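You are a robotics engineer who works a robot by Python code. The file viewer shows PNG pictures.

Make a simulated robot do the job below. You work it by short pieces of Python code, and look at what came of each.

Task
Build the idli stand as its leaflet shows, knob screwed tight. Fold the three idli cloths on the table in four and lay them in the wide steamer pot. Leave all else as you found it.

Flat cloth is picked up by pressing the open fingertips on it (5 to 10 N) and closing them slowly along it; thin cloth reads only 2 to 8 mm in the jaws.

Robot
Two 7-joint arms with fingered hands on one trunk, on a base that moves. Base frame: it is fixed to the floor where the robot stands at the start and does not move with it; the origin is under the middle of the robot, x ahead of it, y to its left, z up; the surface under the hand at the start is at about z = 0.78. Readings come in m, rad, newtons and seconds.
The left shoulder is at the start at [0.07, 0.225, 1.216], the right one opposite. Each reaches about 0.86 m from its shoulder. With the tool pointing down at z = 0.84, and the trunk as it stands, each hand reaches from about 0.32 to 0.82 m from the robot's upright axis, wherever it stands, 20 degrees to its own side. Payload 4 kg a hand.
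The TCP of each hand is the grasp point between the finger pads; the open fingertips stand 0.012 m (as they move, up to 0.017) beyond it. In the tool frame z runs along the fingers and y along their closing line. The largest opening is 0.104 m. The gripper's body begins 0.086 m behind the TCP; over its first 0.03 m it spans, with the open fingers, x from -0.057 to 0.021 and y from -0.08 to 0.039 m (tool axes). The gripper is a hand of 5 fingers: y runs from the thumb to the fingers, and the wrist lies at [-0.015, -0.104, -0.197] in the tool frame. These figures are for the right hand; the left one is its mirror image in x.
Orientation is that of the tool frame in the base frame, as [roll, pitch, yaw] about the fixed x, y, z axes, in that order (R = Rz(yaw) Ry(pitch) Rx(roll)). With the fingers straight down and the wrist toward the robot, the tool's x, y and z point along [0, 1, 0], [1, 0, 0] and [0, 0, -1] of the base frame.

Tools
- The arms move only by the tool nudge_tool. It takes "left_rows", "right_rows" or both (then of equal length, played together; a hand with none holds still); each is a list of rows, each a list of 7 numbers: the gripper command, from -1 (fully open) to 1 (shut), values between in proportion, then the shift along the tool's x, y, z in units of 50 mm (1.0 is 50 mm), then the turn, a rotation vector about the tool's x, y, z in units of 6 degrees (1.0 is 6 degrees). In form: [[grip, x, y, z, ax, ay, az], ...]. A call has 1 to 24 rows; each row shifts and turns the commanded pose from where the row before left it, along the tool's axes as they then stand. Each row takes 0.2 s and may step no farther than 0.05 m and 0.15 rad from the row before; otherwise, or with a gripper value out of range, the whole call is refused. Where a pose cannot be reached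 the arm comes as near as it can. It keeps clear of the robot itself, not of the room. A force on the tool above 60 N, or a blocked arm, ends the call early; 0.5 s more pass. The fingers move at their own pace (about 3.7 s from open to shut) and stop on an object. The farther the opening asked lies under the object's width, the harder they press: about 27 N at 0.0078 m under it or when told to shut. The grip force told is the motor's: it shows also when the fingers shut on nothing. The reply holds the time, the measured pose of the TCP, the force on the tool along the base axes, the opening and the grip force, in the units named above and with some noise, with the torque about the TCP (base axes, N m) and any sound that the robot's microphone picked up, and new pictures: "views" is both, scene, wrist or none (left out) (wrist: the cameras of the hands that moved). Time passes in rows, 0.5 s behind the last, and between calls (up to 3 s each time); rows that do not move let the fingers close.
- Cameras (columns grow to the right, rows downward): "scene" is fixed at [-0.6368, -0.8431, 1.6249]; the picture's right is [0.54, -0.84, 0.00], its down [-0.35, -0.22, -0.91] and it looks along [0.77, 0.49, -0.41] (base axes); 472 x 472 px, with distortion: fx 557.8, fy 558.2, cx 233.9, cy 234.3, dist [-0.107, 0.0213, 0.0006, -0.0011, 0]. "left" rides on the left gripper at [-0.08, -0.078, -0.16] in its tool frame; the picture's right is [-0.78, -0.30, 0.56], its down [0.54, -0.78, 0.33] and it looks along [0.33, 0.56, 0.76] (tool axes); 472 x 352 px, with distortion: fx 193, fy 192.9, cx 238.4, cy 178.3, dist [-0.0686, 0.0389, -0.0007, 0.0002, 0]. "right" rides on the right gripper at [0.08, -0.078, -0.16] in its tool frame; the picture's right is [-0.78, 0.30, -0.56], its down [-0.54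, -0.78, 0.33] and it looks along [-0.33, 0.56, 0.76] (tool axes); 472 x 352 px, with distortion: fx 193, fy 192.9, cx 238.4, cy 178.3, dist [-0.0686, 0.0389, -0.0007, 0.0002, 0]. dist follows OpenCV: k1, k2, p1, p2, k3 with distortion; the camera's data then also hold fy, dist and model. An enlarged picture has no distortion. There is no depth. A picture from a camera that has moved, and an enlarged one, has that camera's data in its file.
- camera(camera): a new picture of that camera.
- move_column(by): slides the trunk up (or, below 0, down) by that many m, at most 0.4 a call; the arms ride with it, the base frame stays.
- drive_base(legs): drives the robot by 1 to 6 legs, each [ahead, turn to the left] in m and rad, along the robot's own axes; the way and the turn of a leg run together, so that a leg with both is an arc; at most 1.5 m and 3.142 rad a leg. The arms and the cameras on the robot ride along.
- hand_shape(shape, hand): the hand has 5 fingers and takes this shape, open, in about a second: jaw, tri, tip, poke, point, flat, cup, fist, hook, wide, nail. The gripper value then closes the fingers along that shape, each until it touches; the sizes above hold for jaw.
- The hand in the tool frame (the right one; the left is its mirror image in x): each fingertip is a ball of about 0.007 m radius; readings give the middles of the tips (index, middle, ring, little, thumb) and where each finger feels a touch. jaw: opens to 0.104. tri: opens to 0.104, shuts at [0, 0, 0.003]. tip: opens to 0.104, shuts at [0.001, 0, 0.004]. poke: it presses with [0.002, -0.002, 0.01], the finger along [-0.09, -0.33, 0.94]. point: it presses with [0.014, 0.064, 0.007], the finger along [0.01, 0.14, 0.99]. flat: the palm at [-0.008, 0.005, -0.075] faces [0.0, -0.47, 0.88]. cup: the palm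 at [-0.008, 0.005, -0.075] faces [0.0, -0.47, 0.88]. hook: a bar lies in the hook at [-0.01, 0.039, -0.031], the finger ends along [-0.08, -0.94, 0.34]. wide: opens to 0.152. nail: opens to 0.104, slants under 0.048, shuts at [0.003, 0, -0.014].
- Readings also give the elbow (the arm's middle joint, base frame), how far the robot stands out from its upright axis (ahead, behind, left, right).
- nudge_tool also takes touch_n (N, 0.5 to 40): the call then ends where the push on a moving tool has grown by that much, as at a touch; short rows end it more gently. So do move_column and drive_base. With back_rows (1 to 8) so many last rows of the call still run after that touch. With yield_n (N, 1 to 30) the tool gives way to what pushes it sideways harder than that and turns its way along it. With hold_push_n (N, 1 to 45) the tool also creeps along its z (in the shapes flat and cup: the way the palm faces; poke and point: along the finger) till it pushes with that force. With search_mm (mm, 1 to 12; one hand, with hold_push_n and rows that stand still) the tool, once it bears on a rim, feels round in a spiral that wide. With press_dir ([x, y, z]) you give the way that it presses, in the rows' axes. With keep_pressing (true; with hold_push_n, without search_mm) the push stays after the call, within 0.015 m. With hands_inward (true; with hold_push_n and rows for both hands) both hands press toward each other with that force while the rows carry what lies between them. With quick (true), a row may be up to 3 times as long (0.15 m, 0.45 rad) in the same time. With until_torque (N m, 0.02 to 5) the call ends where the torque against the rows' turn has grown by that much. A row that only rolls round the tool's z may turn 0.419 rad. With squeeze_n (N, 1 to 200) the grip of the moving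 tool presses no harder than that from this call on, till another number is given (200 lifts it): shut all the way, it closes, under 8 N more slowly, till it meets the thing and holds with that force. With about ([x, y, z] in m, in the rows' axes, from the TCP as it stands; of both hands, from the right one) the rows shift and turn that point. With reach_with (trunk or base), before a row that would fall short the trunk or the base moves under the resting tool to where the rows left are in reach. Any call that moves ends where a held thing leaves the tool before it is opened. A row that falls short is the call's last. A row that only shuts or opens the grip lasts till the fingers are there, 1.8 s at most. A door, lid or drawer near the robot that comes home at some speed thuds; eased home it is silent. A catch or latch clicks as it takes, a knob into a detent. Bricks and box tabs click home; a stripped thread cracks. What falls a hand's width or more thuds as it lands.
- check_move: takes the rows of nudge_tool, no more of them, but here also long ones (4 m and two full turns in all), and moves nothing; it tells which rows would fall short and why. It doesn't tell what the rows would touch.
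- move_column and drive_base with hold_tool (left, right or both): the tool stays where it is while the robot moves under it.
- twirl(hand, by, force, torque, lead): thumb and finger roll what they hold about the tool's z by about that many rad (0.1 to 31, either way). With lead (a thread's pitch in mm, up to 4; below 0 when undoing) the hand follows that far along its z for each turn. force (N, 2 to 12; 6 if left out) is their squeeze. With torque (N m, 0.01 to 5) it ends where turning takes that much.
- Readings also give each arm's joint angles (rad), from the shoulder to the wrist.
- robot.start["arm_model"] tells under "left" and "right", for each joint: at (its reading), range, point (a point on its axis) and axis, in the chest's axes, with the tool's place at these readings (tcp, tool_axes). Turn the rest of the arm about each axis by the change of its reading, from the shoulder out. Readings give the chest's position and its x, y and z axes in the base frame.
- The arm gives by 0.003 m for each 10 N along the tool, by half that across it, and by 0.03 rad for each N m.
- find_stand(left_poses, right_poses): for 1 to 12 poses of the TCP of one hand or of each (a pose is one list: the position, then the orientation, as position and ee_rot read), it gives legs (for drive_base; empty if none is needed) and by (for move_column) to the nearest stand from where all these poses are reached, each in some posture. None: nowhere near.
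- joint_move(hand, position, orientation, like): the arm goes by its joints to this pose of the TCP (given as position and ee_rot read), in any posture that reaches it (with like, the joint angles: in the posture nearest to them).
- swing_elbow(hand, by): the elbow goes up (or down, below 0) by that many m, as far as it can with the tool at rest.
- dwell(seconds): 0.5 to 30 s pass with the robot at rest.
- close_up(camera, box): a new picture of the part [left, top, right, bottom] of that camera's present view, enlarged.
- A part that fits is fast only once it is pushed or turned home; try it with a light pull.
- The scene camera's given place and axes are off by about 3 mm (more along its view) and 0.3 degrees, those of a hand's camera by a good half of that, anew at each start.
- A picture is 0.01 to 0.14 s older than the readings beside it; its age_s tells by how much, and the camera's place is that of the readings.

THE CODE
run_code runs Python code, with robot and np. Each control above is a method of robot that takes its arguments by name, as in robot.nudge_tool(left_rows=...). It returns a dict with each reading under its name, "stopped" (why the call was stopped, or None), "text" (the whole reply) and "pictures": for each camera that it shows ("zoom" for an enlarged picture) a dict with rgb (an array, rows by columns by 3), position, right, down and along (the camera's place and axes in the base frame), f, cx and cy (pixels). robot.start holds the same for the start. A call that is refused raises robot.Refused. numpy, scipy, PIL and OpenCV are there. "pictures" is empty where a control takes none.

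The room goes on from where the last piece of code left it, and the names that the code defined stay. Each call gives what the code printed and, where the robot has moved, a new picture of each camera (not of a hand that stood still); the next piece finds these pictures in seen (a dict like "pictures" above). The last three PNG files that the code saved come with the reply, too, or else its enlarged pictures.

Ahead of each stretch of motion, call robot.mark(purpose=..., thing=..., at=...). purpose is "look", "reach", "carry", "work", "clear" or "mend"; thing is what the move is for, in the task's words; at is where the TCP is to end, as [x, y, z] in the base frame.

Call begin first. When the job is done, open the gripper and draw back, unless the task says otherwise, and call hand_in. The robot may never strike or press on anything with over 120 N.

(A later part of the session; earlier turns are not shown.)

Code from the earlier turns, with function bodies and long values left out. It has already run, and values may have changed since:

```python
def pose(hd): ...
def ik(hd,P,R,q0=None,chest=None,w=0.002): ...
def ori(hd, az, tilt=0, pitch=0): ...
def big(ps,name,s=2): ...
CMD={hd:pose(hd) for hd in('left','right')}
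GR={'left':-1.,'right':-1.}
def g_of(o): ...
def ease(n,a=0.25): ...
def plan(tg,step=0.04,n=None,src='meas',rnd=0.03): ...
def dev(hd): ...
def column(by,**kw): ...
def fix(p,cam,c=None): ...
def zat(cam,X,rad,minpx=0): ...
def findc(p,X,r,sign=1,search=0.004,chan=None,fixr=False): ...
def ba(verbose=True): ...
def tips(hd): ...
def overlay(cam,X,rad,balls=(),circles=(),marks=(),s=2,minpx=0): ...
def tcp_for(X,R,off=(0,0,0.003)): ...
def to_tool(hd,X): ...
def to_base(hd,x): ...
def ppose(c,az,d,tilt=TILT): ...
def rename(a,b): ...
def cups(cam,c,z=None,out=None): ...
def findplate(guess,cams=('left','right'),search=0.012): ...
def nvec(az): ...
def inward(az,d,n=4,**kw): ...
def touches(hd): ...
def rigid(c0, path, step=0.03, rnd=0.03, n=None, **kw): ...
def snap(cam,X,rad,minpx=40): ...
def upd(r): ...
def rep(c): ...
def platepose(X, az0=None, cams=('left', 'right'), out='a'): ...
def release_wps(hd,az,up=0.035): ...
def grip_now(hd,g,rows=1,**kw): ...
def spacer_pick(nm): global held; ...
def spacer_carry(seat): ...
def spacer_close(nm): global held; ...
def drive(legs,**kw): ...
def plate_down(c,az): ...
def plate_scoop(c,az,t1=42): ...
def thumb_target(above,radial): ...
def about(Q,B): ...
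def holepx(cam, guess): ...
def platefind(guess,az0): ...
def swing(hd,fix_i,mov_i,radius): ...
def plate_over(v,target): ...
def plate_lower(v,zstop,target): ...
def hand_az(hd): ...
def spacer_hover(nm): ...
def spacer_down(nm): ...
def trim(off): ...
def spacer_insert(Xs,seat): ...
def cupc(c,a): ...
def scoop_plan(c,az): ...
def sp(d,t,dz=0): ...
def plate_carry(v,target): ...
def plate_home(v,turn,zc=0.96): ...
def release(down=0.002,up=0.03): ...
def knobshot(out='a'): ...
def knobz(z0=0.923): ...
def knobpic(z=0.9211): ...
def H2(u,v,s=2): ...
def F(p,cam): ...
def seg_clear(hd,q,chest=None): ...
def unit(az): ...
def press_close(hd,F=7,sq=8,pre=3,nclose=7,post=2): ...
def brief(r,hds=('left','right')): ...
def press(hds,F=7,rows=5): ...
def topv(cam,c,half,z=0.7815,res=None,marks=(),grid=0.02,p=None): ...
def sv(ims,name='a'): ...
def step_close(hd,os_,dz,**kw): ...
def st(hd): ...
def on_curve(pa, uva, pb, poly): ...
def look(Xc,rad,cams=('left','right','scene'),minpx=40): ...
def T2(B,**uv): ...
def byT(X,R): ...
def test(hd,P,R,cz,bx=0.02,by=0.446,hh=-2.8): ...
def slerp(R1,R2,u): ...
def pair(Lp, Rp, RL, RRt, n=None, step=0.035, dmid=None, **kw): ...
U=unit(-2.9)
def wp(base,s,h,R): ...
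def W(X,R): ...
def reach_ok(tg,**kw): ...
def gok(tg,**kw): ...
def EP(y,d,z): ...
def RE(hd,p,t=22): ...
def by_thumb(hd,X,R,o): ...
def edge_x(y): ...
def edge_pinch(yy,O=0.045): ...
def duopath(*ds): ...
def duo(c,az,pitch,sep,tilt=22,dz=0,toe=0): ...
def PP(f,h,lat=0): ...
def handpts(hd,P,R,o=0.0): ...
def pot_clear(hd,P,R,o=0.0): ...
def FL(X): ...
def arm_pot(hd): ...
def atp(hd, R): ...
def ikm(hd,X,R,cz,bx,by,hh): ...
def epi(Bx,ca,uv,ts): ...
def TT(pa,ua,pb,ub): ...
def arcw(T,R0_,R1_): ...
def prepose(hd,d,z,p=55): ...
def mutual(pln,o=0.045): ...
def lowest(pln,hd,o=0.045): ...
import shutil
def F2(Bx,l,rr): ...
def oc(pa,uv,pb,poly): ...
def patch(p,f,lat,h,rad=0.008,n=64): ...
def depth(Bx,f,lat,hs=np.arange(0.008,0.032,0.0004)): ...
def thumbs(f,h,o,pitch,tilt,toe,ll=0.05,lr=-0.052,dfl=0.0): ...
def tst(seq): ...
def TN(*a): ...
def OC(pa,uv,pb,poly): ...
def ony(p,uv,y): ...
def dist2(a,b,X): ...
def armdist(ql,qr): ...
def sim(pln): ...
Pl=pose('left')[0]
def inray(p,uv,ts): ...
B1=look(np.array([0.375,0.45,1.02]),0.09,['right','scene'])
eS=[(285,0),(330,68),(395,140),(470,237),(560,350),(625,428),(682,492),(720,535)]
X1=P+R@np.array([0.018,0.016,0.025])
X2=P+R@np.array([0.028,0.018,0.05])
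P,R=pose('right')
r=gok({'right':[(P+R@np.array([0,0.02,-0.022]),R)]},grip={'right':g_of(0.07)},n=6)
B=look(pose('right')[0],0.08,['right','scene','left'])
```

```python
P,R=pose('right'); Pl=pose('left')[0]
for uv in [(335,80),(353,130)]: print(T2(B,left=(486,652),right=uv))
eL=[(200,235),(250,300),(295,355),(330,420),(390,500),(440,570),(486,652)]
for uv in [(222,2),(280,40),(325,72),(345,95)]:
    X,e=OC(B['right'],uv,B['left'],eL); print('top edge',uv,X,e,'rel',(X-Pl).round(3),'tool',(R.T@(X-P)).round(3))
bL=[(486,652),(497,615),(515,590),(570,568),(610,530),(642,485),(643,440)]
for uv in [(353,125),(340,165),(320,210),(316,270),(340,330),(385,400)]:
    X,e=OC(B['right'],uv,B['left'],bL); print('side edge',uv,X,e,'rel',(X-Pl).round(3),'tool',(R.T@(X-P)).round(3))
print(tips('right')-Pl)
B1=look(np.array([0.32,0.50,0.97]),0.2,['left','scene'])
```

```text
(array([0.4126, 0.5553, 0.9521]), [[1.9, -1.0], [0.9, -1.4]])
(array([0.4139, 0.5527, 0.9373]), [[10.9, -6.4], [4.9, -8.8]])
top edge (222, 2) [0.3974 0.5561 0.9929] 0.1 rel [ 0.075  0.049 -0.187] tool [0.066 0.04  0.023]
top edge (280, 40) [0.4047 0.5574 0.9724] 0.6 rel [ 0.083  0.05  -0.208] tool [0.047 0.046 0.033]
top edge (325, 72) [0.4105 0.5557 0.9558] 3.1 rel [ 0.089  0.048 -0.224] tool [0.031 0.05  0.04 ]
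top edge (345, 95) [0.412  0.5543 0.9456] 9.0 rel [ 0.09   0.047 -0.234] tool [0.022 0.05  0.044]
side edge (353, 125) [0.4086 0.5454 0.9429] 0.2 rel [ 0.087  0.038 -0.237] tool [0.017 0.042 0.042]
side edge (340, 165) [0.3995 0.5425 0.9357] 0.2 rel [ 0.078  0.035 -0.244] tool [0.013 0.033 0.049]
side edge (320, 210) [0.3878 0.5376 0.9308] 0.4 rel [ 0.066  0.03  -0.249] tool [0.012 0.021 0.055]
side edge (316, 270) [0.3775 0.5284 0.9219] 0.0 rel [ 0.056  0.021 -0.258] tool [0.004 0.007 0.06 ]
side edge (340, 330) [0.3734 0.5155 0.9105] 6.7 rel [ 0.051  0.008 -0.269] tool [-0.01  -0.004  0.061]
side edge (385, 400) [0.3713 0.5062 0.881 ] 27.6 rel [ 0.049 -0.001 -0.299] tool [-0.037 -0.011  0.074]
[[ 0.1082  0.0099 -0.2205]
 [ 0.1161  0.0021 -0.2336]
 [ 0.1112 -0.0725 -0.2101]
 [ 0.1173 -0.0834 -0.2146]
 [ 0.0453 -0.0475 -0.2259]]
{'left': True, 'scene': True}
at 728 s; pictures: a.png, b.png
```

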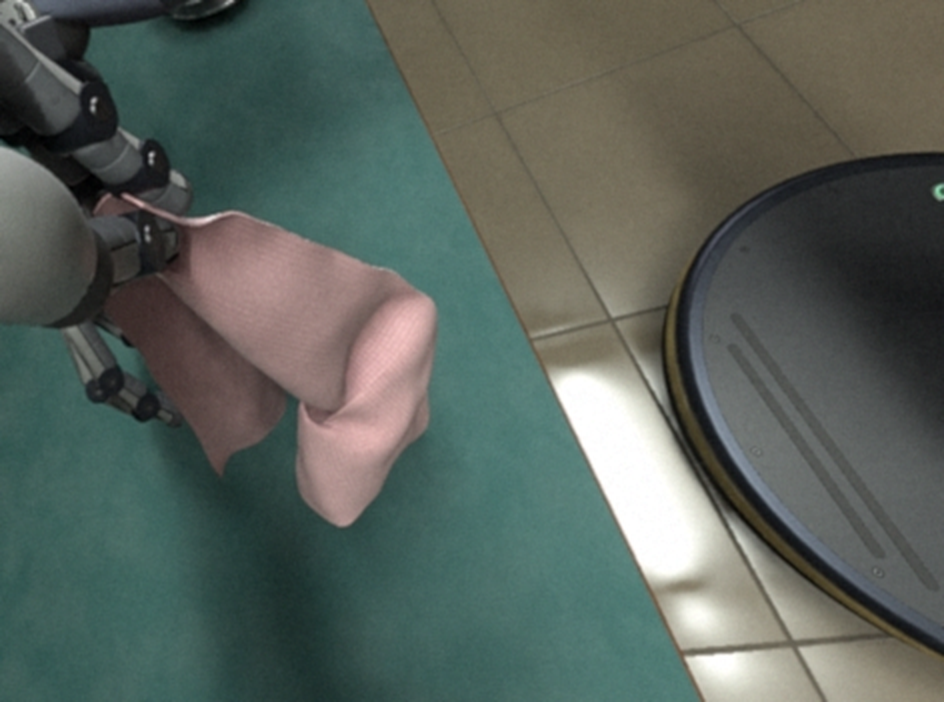

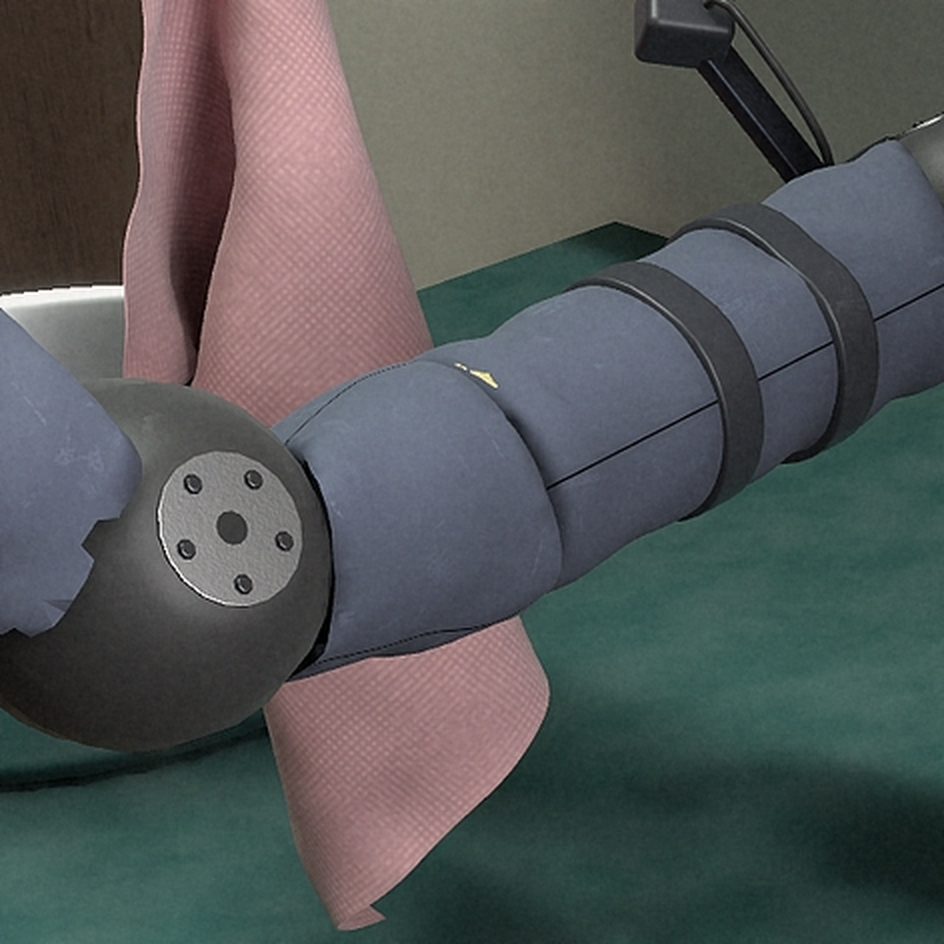

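```python
RR=ori('right',85,28,0); RLt=ori('left',-115,5,5)
tg={'right':[W([0.425,0.478,0.972],ori('right',55,42,0)),W([0.432,0.485,0.98],RR)],'left':[W([0.29,0.492,1.177],RLt)]}
pln,n=plan(tg,0.025); sim(pln)
robot.mark(purpose='reach',thing='pink idli cloth (second corner)',at=[0.385,0.488,0.96])
r=gok(tg,grip={'right':g_of(0.03)},step=0.025); brief(r)
B=look(np.array([0.39,0.488,0.96]),0.07,['right','scene','left'])
```

```text
arms [0.111 0.11  0.109 0.109 0.11  0.11  0.108 0.106 0.094 0.081 0.067 0.046 0.034 0.028 0.025 0.023]
stand [0.161 0.165 0.172 0.181 0.192 0.205 0.216 0.226 0.237 0.249 0.262 0.277 0.288 0.294 0.298 0.301]
[ 1.46  0.15 -1.23  1.35  1.97 -1.4  -0.78] [ 1.27  0.04 -0.6   0.12  1.3  -1.71 -1.31]
right hand would fall short: row 14 (row 14: the arm is stretched; short by 0.003 m and 0.052 rad; the last pose is in reach with the trunk moved by -0.05 m; with reach_with the robot looks for a place from which the rows are in reach)
left fingertips at the last pose, as now bent (base frame): [[0.281, 0.495, 1.177], [0.297, 0.486, 1.175], [0.322, 0.488, 1.242], [0.333, 0.484, 1.246], [0.293, 0.498, 1.177]]
right fingertips at the last pose, as now bent (base frame): [[0.427, 0.528, 0.983], [0.442, 0.527, 0.975], [0.48, 0.474, 1.02], [0.494, 0.471, 1.02], [0.428, 0.443, 0.98]]
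Traceback (most recent call last):
  File "code250", line 5, in <module>
    r=gok(tg,grip={'right':g_of(0.03)},step=0.025); brief(r)
  File "code145", line 10, in gok
    if not reach_ok(tg,**kw): raise RuntimeError('out of reach')
                              ^^^^^^^^^^^^^^^^^^^^^^^^^^^^^^^^^^
RuntimeError: out of reach
at 728 s; pictures: scene
```

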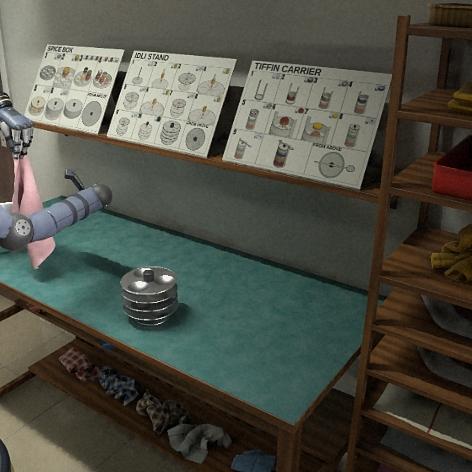

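```python
def cand(azl,Xl_,tilt):
    da=azl+85; fa=28+da; C=np.array(Xl_)+0.103*unit(fa)+[0,0,-0.226]
    RR=ori('right',fa+90,tilt,0); RLt=ori('left',azl,5,5)
    pre=C+0.035*unit(fa)+[0,0,0.028]; fin=C-0.018*unit(fa)+[0,0,0.008]
    ql=ik('left',*W(Xl_,RLt))[0]; out=[]
    for X in (pre,fin):
        q,e1,e2=ik('right',*W(X,RR)); out.append((X.round(3),round(q[3],2),round(e1,4),round(armdist(ql,q),3),round(seg_clear('right',q),3)))
    print(azl,tilt,ql.round(2),out); return C,RR,RLt,pre
for azl,Xl_,t in [(-130,[0.27,0.51,1.177],30),(-140,[0.28,0.52,1.177],32),(-150,[0.29,0.52,1.177],35),(-140,[0.29,0.53,1.177],25)]: cand(azl,Xl_,t)
```

```text
-130 30 [ 1.43  0.12 -1.2   1.33  2.03 -1.58 -0.98] [(array([0.402, 0.47 , 0.979]), np.float64(0.84), np.float64(0.0), np.float64(0.105), np.float64(0.231)), (array([0.351, 0.485, 0.959]), np.float64(1.15), np.float64(0.0), np.float64(0.083), np.float64(0.211))]
-140 32 [ 1.45  0.06 -1.18  1.19  2.05 -1.73 -1.17] [(array([0.403, 0.457, 0.979]), np.float64(0.95), np.float64(0.0), np.float64(0.11), np.float64(0.211)), (array([0.356, 0.481, 0.959]), np.float64(1.22), np.float64(0.0), np.float64(0.087), np.float64(0.2))]
-150 35 [ 1.47 -0.03 -1.18  1.03  2.04 -1.87 -1.36] [(array([0.4  , 0.437, 0.979]), np.float64(1.06), np.float64(0.0), np.float64(0.118), np.float64(0.189)), (array([0.358, 0.469, 0.959]), np.float64(1.29), np.float64(0.0), np.float64(0.093), np.float64(0.186))]
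-140 25 [ 1.45  0.07 -1.18  1.17  2.05 -1.75 -1.2 ] [(array([0.413, 0.467, 0.979]), np.float64(1.05), np.float64(0.0), np.float64(0.093), np.float64(0.219)), (array([0.366, 0.491, 0.959]), np.float64(1.3), np.float64(0.0), np.float64(0.074), np.float64(0.211))]
at 728 s; pictures: none, as the robot has not moved
```

```python
C,RR,RLt,pre=cand(-135,[0.275,0.515,1.177],30)
tg={'right':[W([0.412,0.474,0.97],ori('right',52,42,0)),W(pre,RR)],'left':[W([0.275,0.515,1.177],RLt)]}
r=gok(tg,grip={'right':g_of(0.03)},step=0.02); brief(r)
B=look(C+[0,0,0.01],0.07,['right','scene','left'])
```

```text
-135 30 [ 1.44  0.09 -1.19  1.26  2.04 -1.65 -1.07] [(array([0.403, 0.463, 0.979]), np.float64(0.92), np.float64(0.0), np.float64(0.105), np.float64(0.22)), (array([0.354, 0.483, 0.959]), np.float64(1.21), np.float64(0.0), np.float64(0.083), np.float64(0.206))]
left [0.2747 0.5146 1.1798] F [1.6, -1.0, -1.3] open 0.0 ff 10.1 el [0.235, 0.838, 1.281] None
right [0.404  0.4623 0.9811] F [-1.3, 1.4, -1.1] open 0.0281 ff 0.1 el [0.161, 0.283, 1.128] None
t 732.1 stop None clear 0.220 {}
{'right': True, 'scene': True, 'left': True}
at 733 s; pictures: scene, right, left, a.png, b.png
```

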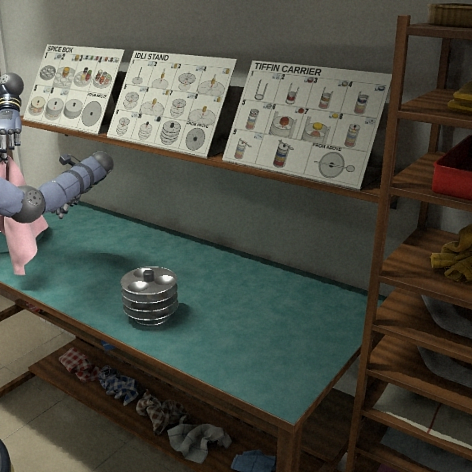

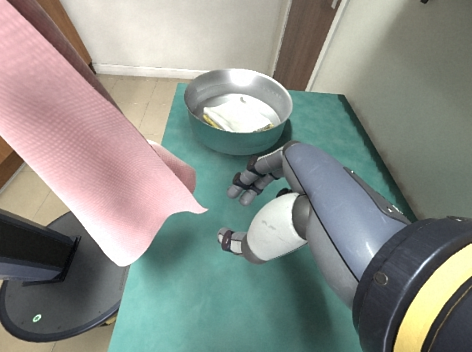

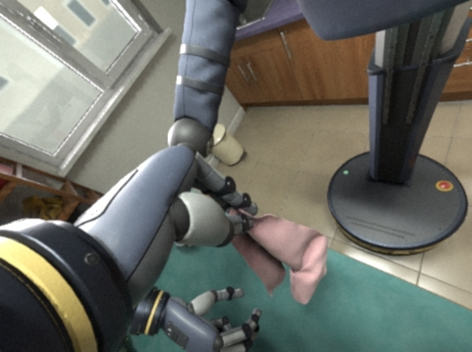

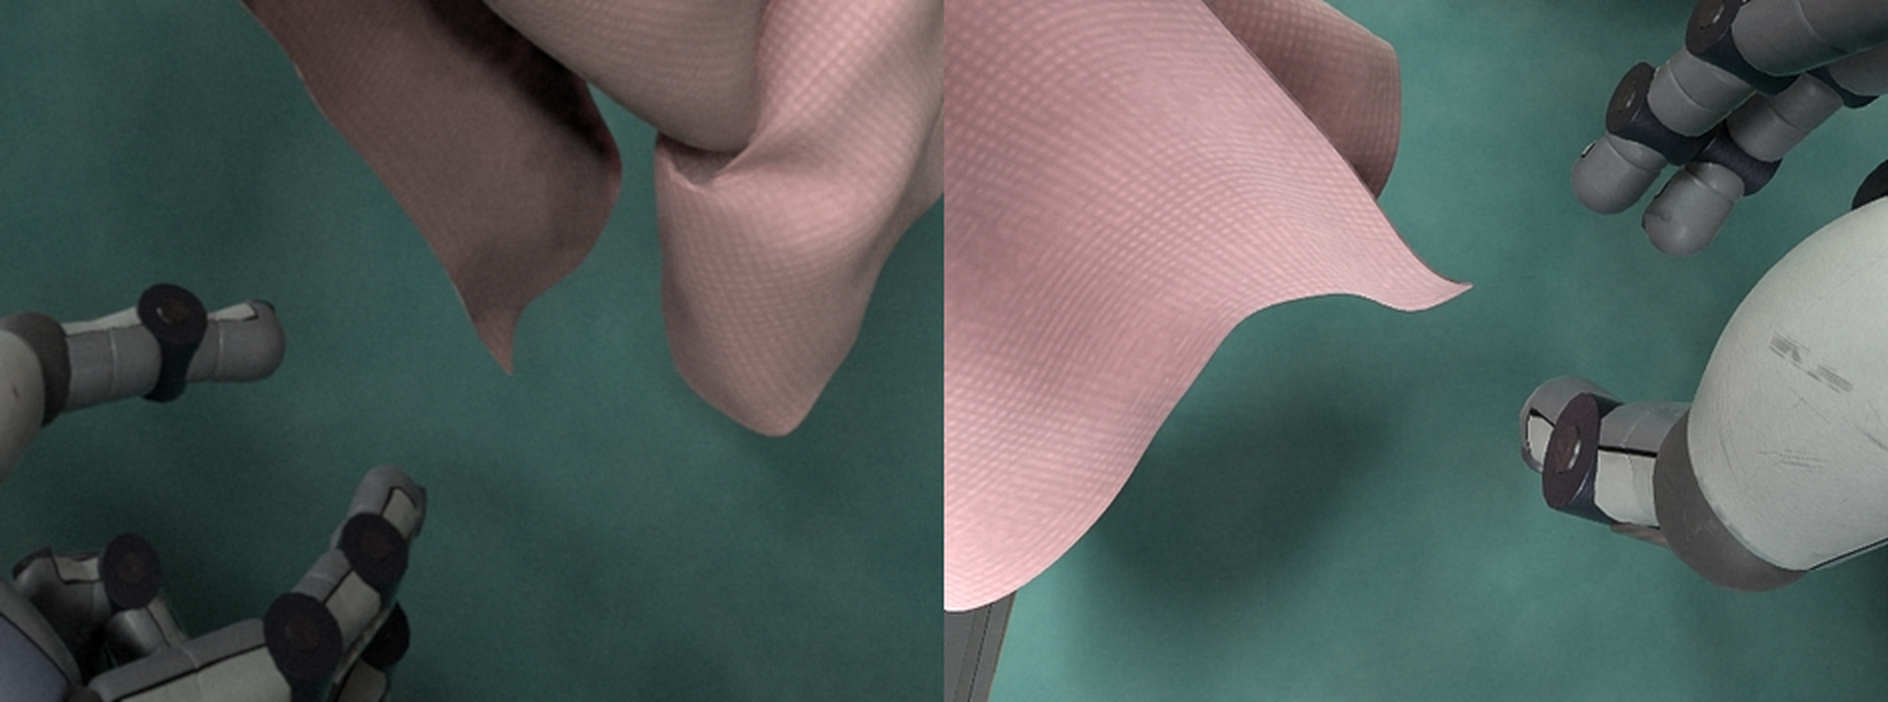

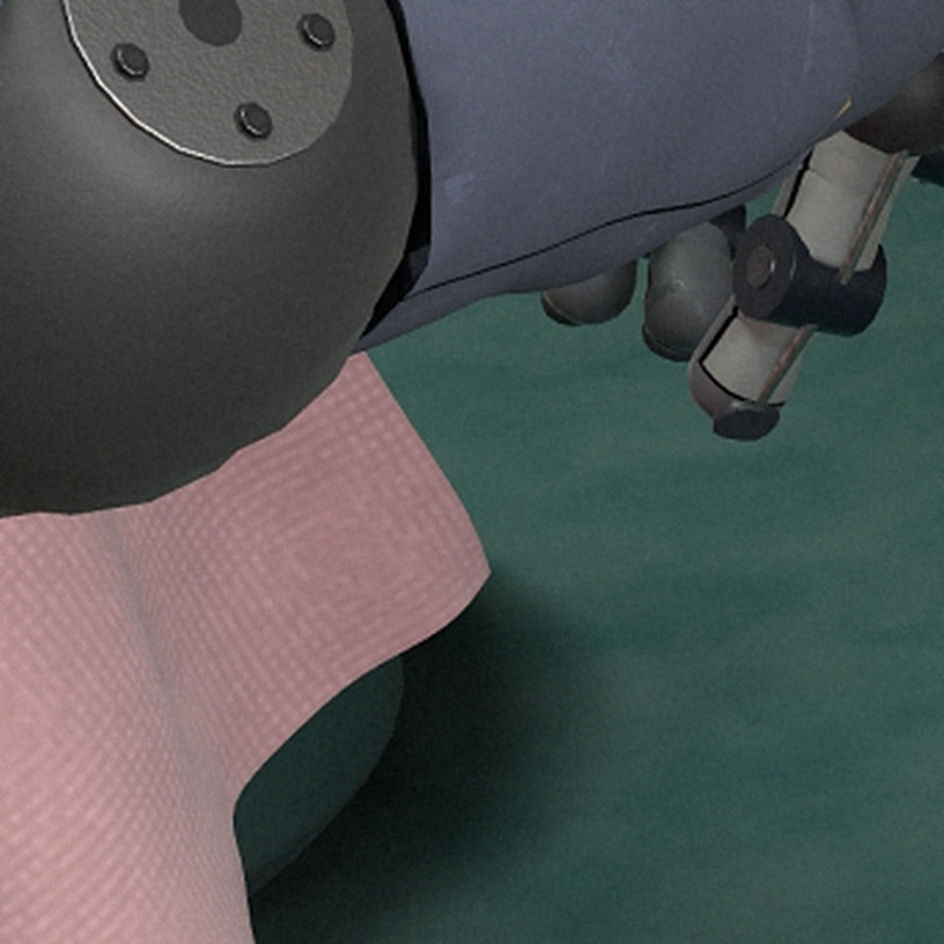

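```python
P,R=pose('right'); Pl=pose('left')[0]
K2,res=T2(B,left=(511,375),right=(528,286),scene=(490,572)); print(K2,res,'tool',(R.T@(K2-P)).round(4),np.linalg.norm(K2-Pl))
tS=[(490,572),(470,520),(440,468),(400,402),(366,352)]
E1=[];E2=[]
for uv in [(490,272),(455,232),(420,178),(380,128)]:
    X,e=OC(B['right'],uv,B['scene'],tS); E1.append(R.T@(X-P)); print('top',X,e,E1[-1].round(4))
bS=[(490,572),(470,605),(440,632),(400,655),(350,685),(300,725),(260,765),(235,805)]
for uv in [(500,300),(465,311),(420,296),(360,298),(300,318)]:
    X,e=OC(B['right'],uv,B['scene'],bS); E2.append(R.T@(X-P)); print('side',X,e,E2[-1].round(4))
```

```text
[0.3772 0.4862 0.9403] [[-1.0, -2.9], [1.8, -3.3], [1.4, 2.1]] tool [0.0087 0.0121 0.0523] 0.26205545214705983
top [0.3696 0.4809 0.9561] 0.1 [0.021  0.0044 0.0412]
top [0.3641 0.4822 0.9714] 0.2 [0.0335 0.0035 0.0307]
top [0.3591 0.486  0.9853] 2.9 [0.0458 0.0052 0.0218]
top [0.3526 0.4925 0.9919] 41.1 [0.0564 0.0088 0.0203]
side [0.3707 0.481  0.9421] 0.1 [0.0131 0.0049 0.0528]
side [0.3633 0.4803 0.9387] 0.1 [0.0171 0.0014 0.059 ]
side [0.353  0.4867 0.9329] 0.1 [0.0245 0.0035 0.07  ]
side [0.3394 0.4889 0.928 ] 0.1 [0.0337 0.0005 0.081 ]
side [0.3252 0.488  0.9204] 0.0 [ 0.0409 -0.0057  0.0941]
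at 733 s; pictures: none, as the robot has not moved
```

```python
XP=P+R@np.array([0.0315,0.004,0.0525]); RR=ori('right',68,38,0); print(XP)
r=gok({'right':[W(P+R@np.array([0.008,0.006,0.036]),ori('right',68,35,0)),W(XP,RR)]},step=0.013,rnd=0.015); brief(r,('right',))
B=look(XP,0.05,['right','scene','left'])
```

```text
[0.3558 0.4861 0.9516]
right [0.3572 0.4855 0.9545] F [0.7, -0.8, -1.7] open 0.0281 ff 0.0 el [0.135, 0.285, 1.095] None
t 734.7 stop None clear 0.202 {}
{'right': True, 'scene': True, 'left': True}
at 736 s; pictures: scene, right, a.png, b.png
```

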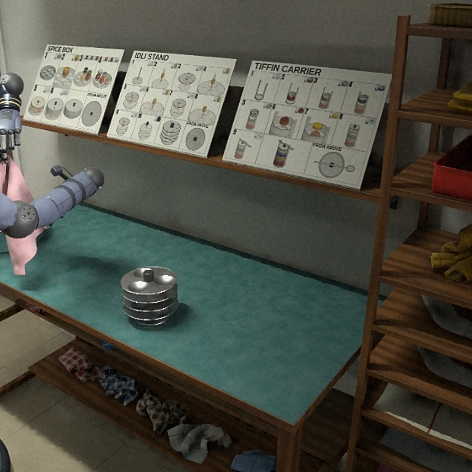

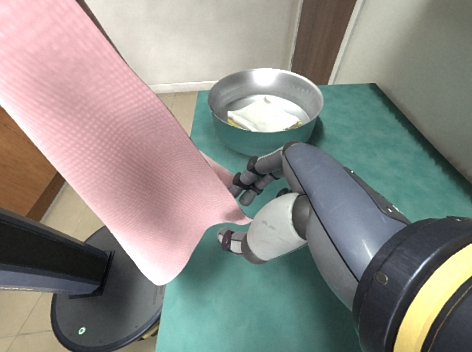

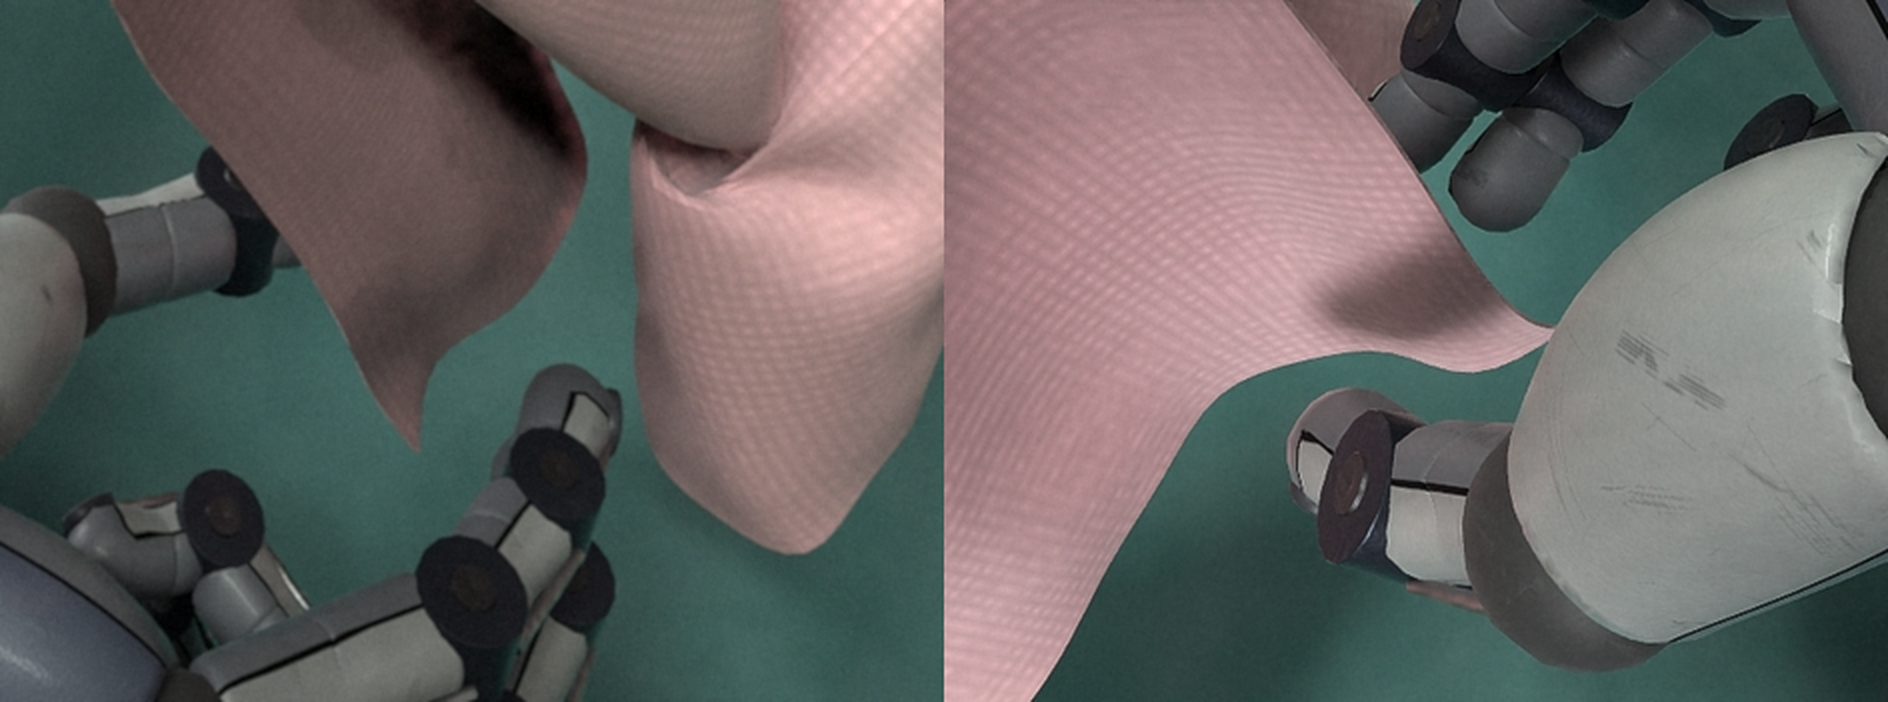

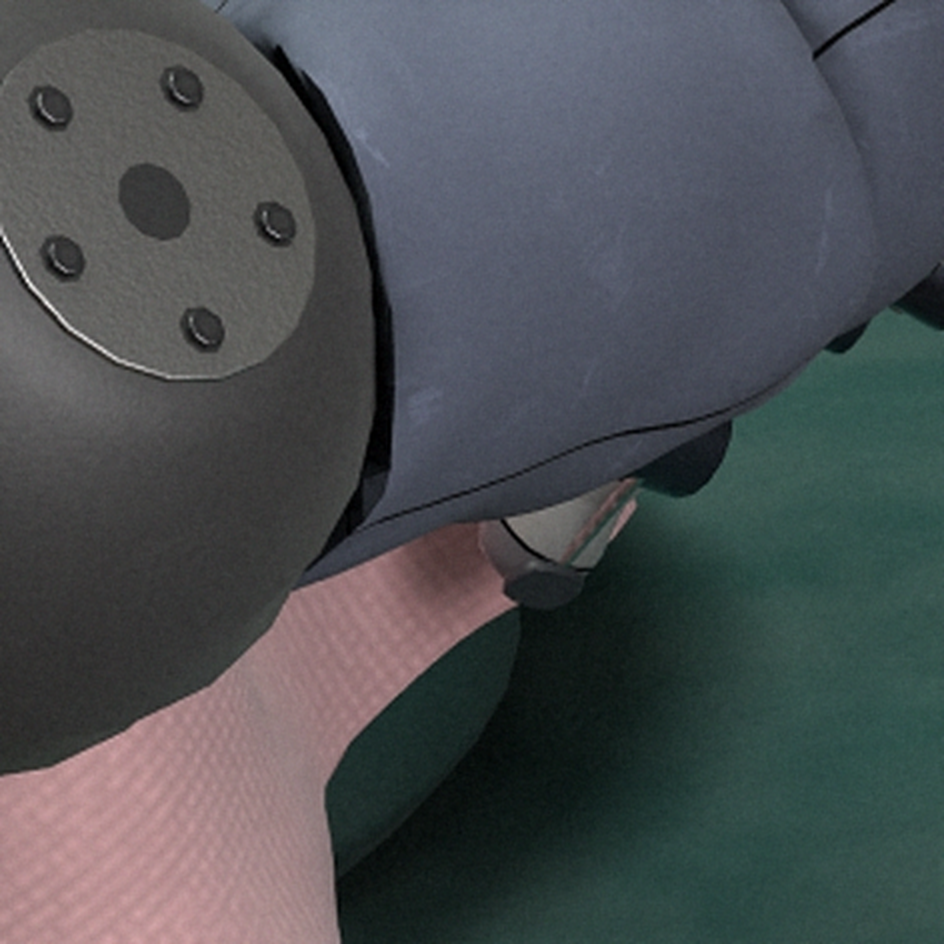

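```python
robot.mark(purpose='work',thing='pink idli cloth (pinch the second corner and spread it)',at=[0.478,0.457,1.11])
r=upd(robot.nudge_tool(right_rows=[[1,0,-0.03,0.02,0,0,0]]+[[1,0,0,0,0,0,0]]*5,views='none',squeeze_n=10)); GR['right']=1.0; CMD['right']=pose('right'); brief(r)
B=look(XP,0.05,['right','left'])
RLh=ori('left',-93,5); RRh=ori('right',80,-15)
Xl=np.array([0.228,0.468,1.11]); Xr=Xl+0.25*U
pair(tcp_for(Xl,RLh),tcp_for(Xr,RRh),RLh,RRh,dmid=0.01,check=True)
```

```text
left [0.2746 0.5146 1.1799] F [1.2, -1.1, -1.5] open 0.0 ff 10.1 el [0.235, 0.838, 1.281] None
right [0.3563 0.4847 0.9532] F [0.2, 0.3, -1.3] open 0.0 ff 10.1 el [0.134, 0.284, 1.095] None
t 737.3 stop None clear 0.201 {'left_mean force': [1.18, -1.08, -1.47], 'right_mean force': [0.38, 0.16, -1.28]}
{'right': True, 'left': True}
every row is in reach
left fingertips at the last pose, as now bent (base frame): [[0.219, 0.468, 1.11], [0.237, 0.466, 1.107], [0.259, 0.471, 1.176], [0.272, 0.471, 1.18], [0.23, 0.476, 1.11]]
right fingertips at the last pose, as now bent (base frame): [[0.47, 0.458, 1.107], [0.487, 0.457, 1.11], [0.484, 0.447, 1.181], [0.493, 0.446, 1.189], [0.477, 0.447, 1.109]]
at 738 s; pictures: scene, right, a.png
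```

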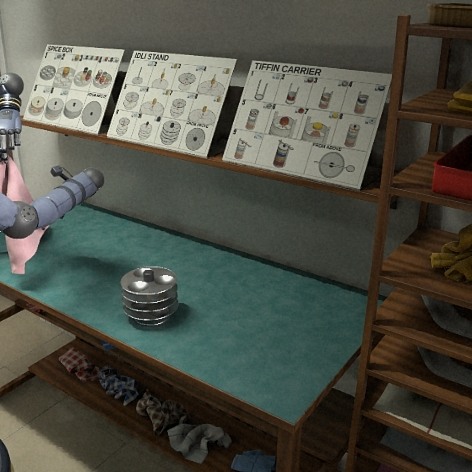

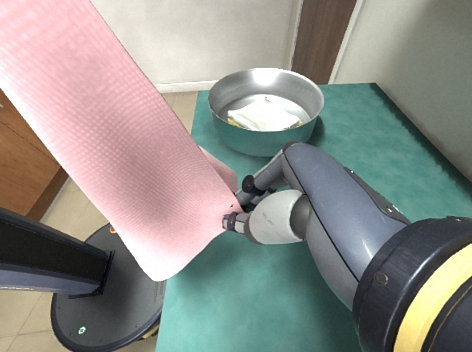

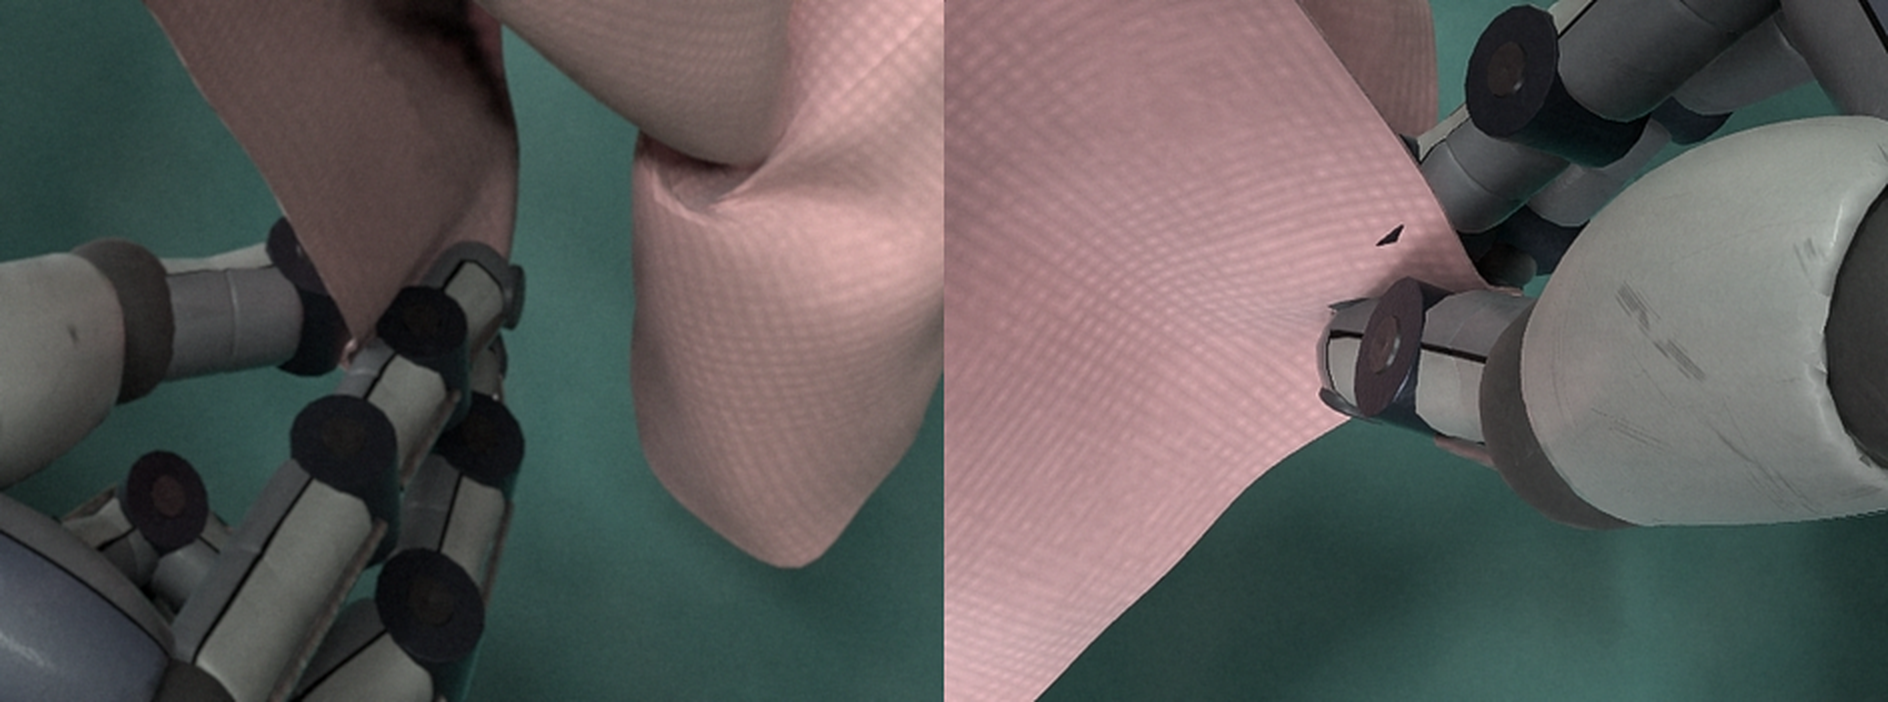

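```python
r=pair(tcp_for(Xl,RLh),tcp_for(Xr,RRh),RLh,RRh,dmid=0.01,step=0.022); brief(r)
B=look((Xr+Xl)/2-np.array([0,0,0.14]),0.24,['left','right','scene'])
```

```text
left [0.2287 0.4682 1.1128] F [-1.7, -1.5, 0.2] open 0.0 ff 10.4 el [0.23, 0.878, 1.272] None
right [0.4768 0.4557 1.1129] F [1.2, -2.8, -3.1] open 0.0 ff 9.8 el [0.17, 0.25, 1.163] None
t 741.0 stop None clear 0.245 {}
{'left': True, 'right': True, 'scene': True}
at 743 s; pictures: scene, right, left, a.png, b.png
```

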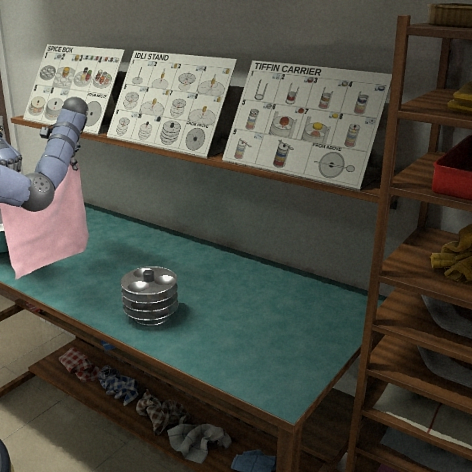

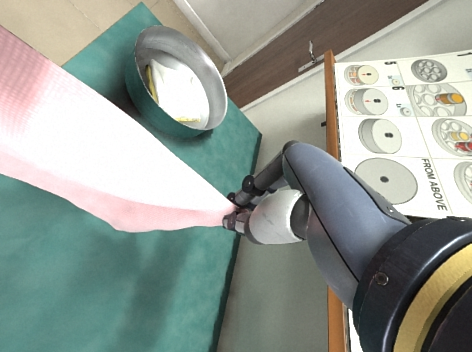

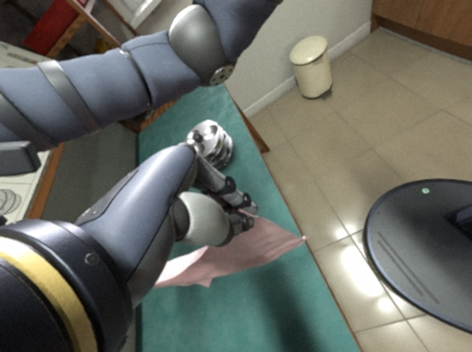

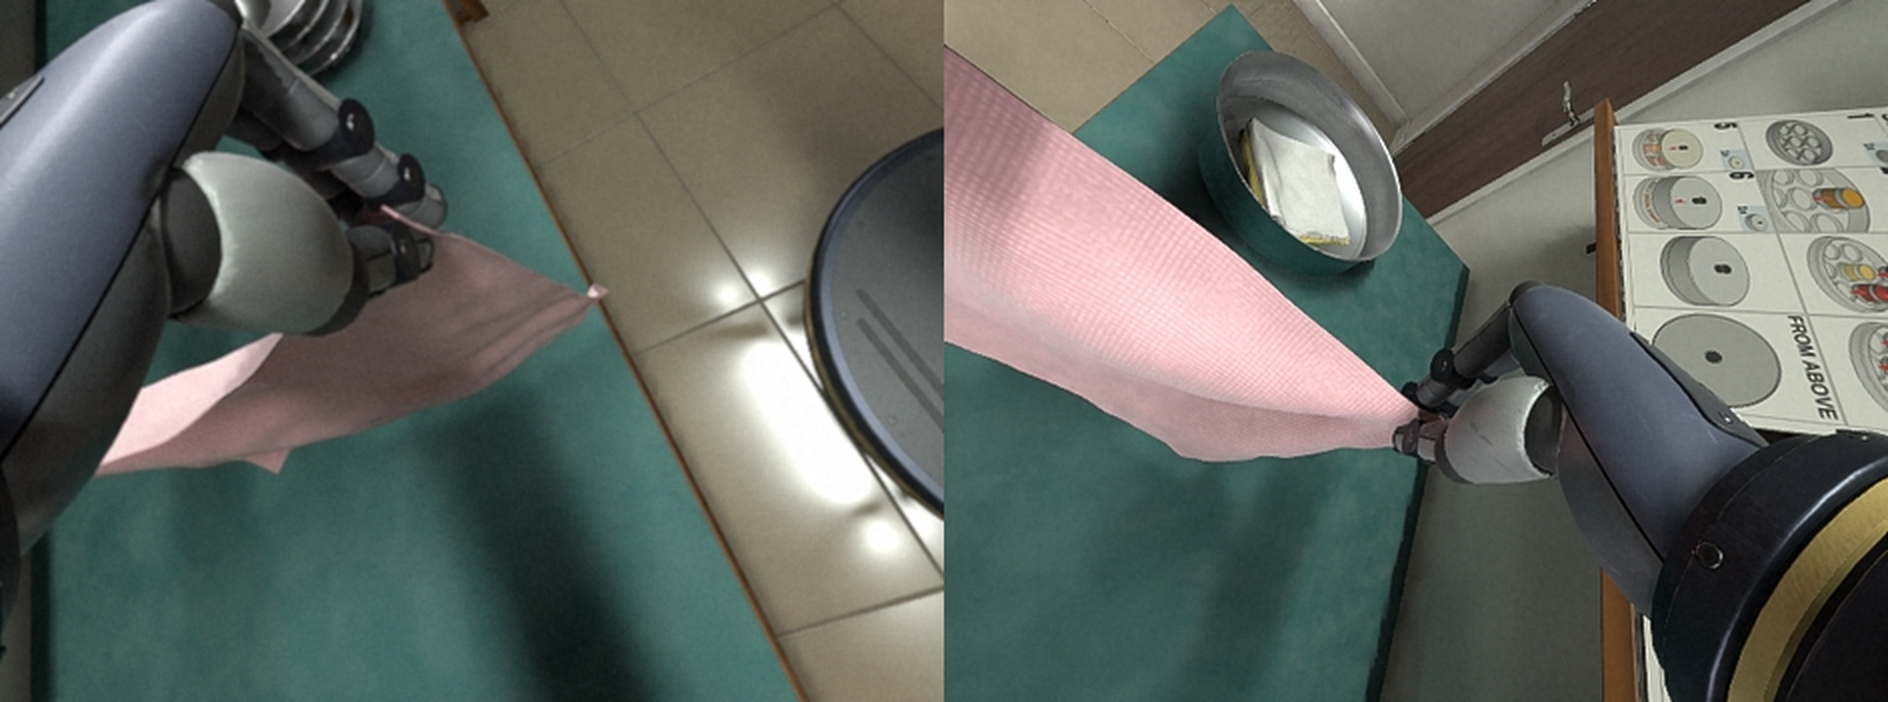

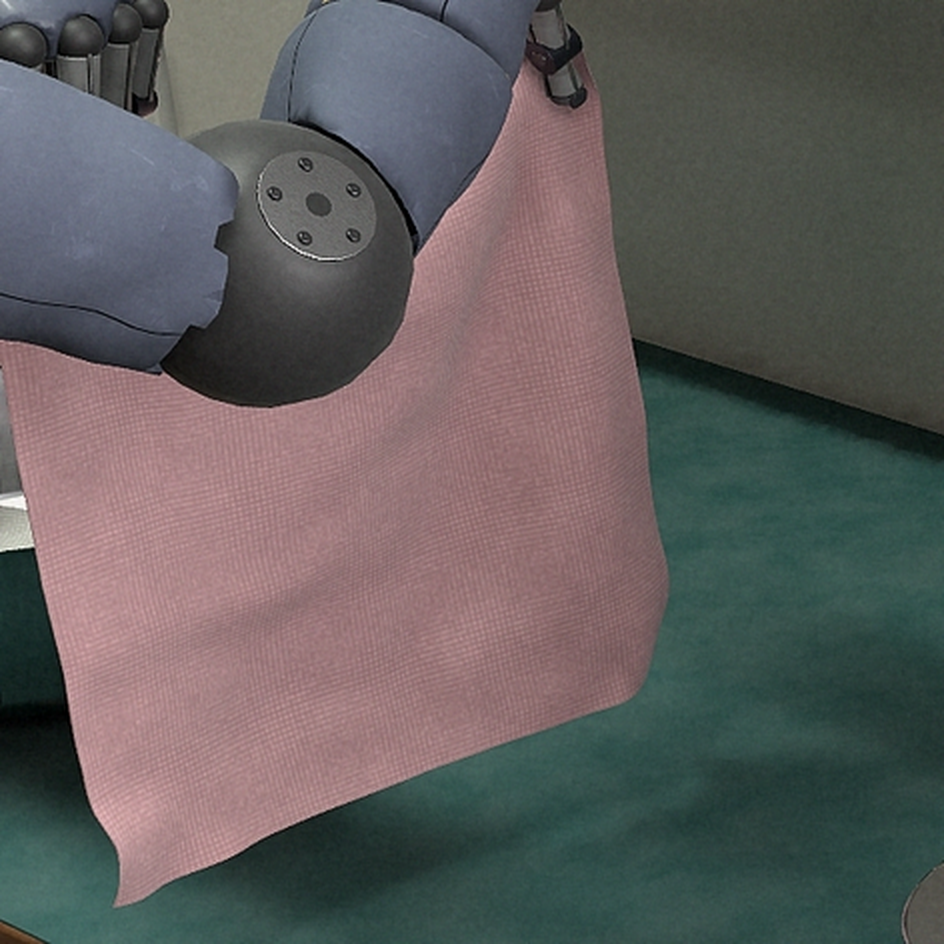

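```python
print('near',T2(B,left=(607,290),scene=(114,908)))
print('far bend',T2(B,right=(240,457),scene=(632,700)))
Bf=look(np.array([0.48,0.46,0.835]),0.05,['left','right','scene']); shutil.copy('a.png','c.png')
Bn=look(np.array([0.225,0.47,0.835]),0.04,['left'])
```

```text
near (array([0.2107, 0.4548, 0.8404]), [[3.0, 0.1], [4.6, -1.9]])
far bend (array([0.4602, 0.4352, 0.8323]), [[0.4, 0.5], [-1.4, 0.4]])
{'left': True, 'right': True, 'scene': True}
{'left': True}
at 743 s; pictures: b.png, c.png, a.png
```

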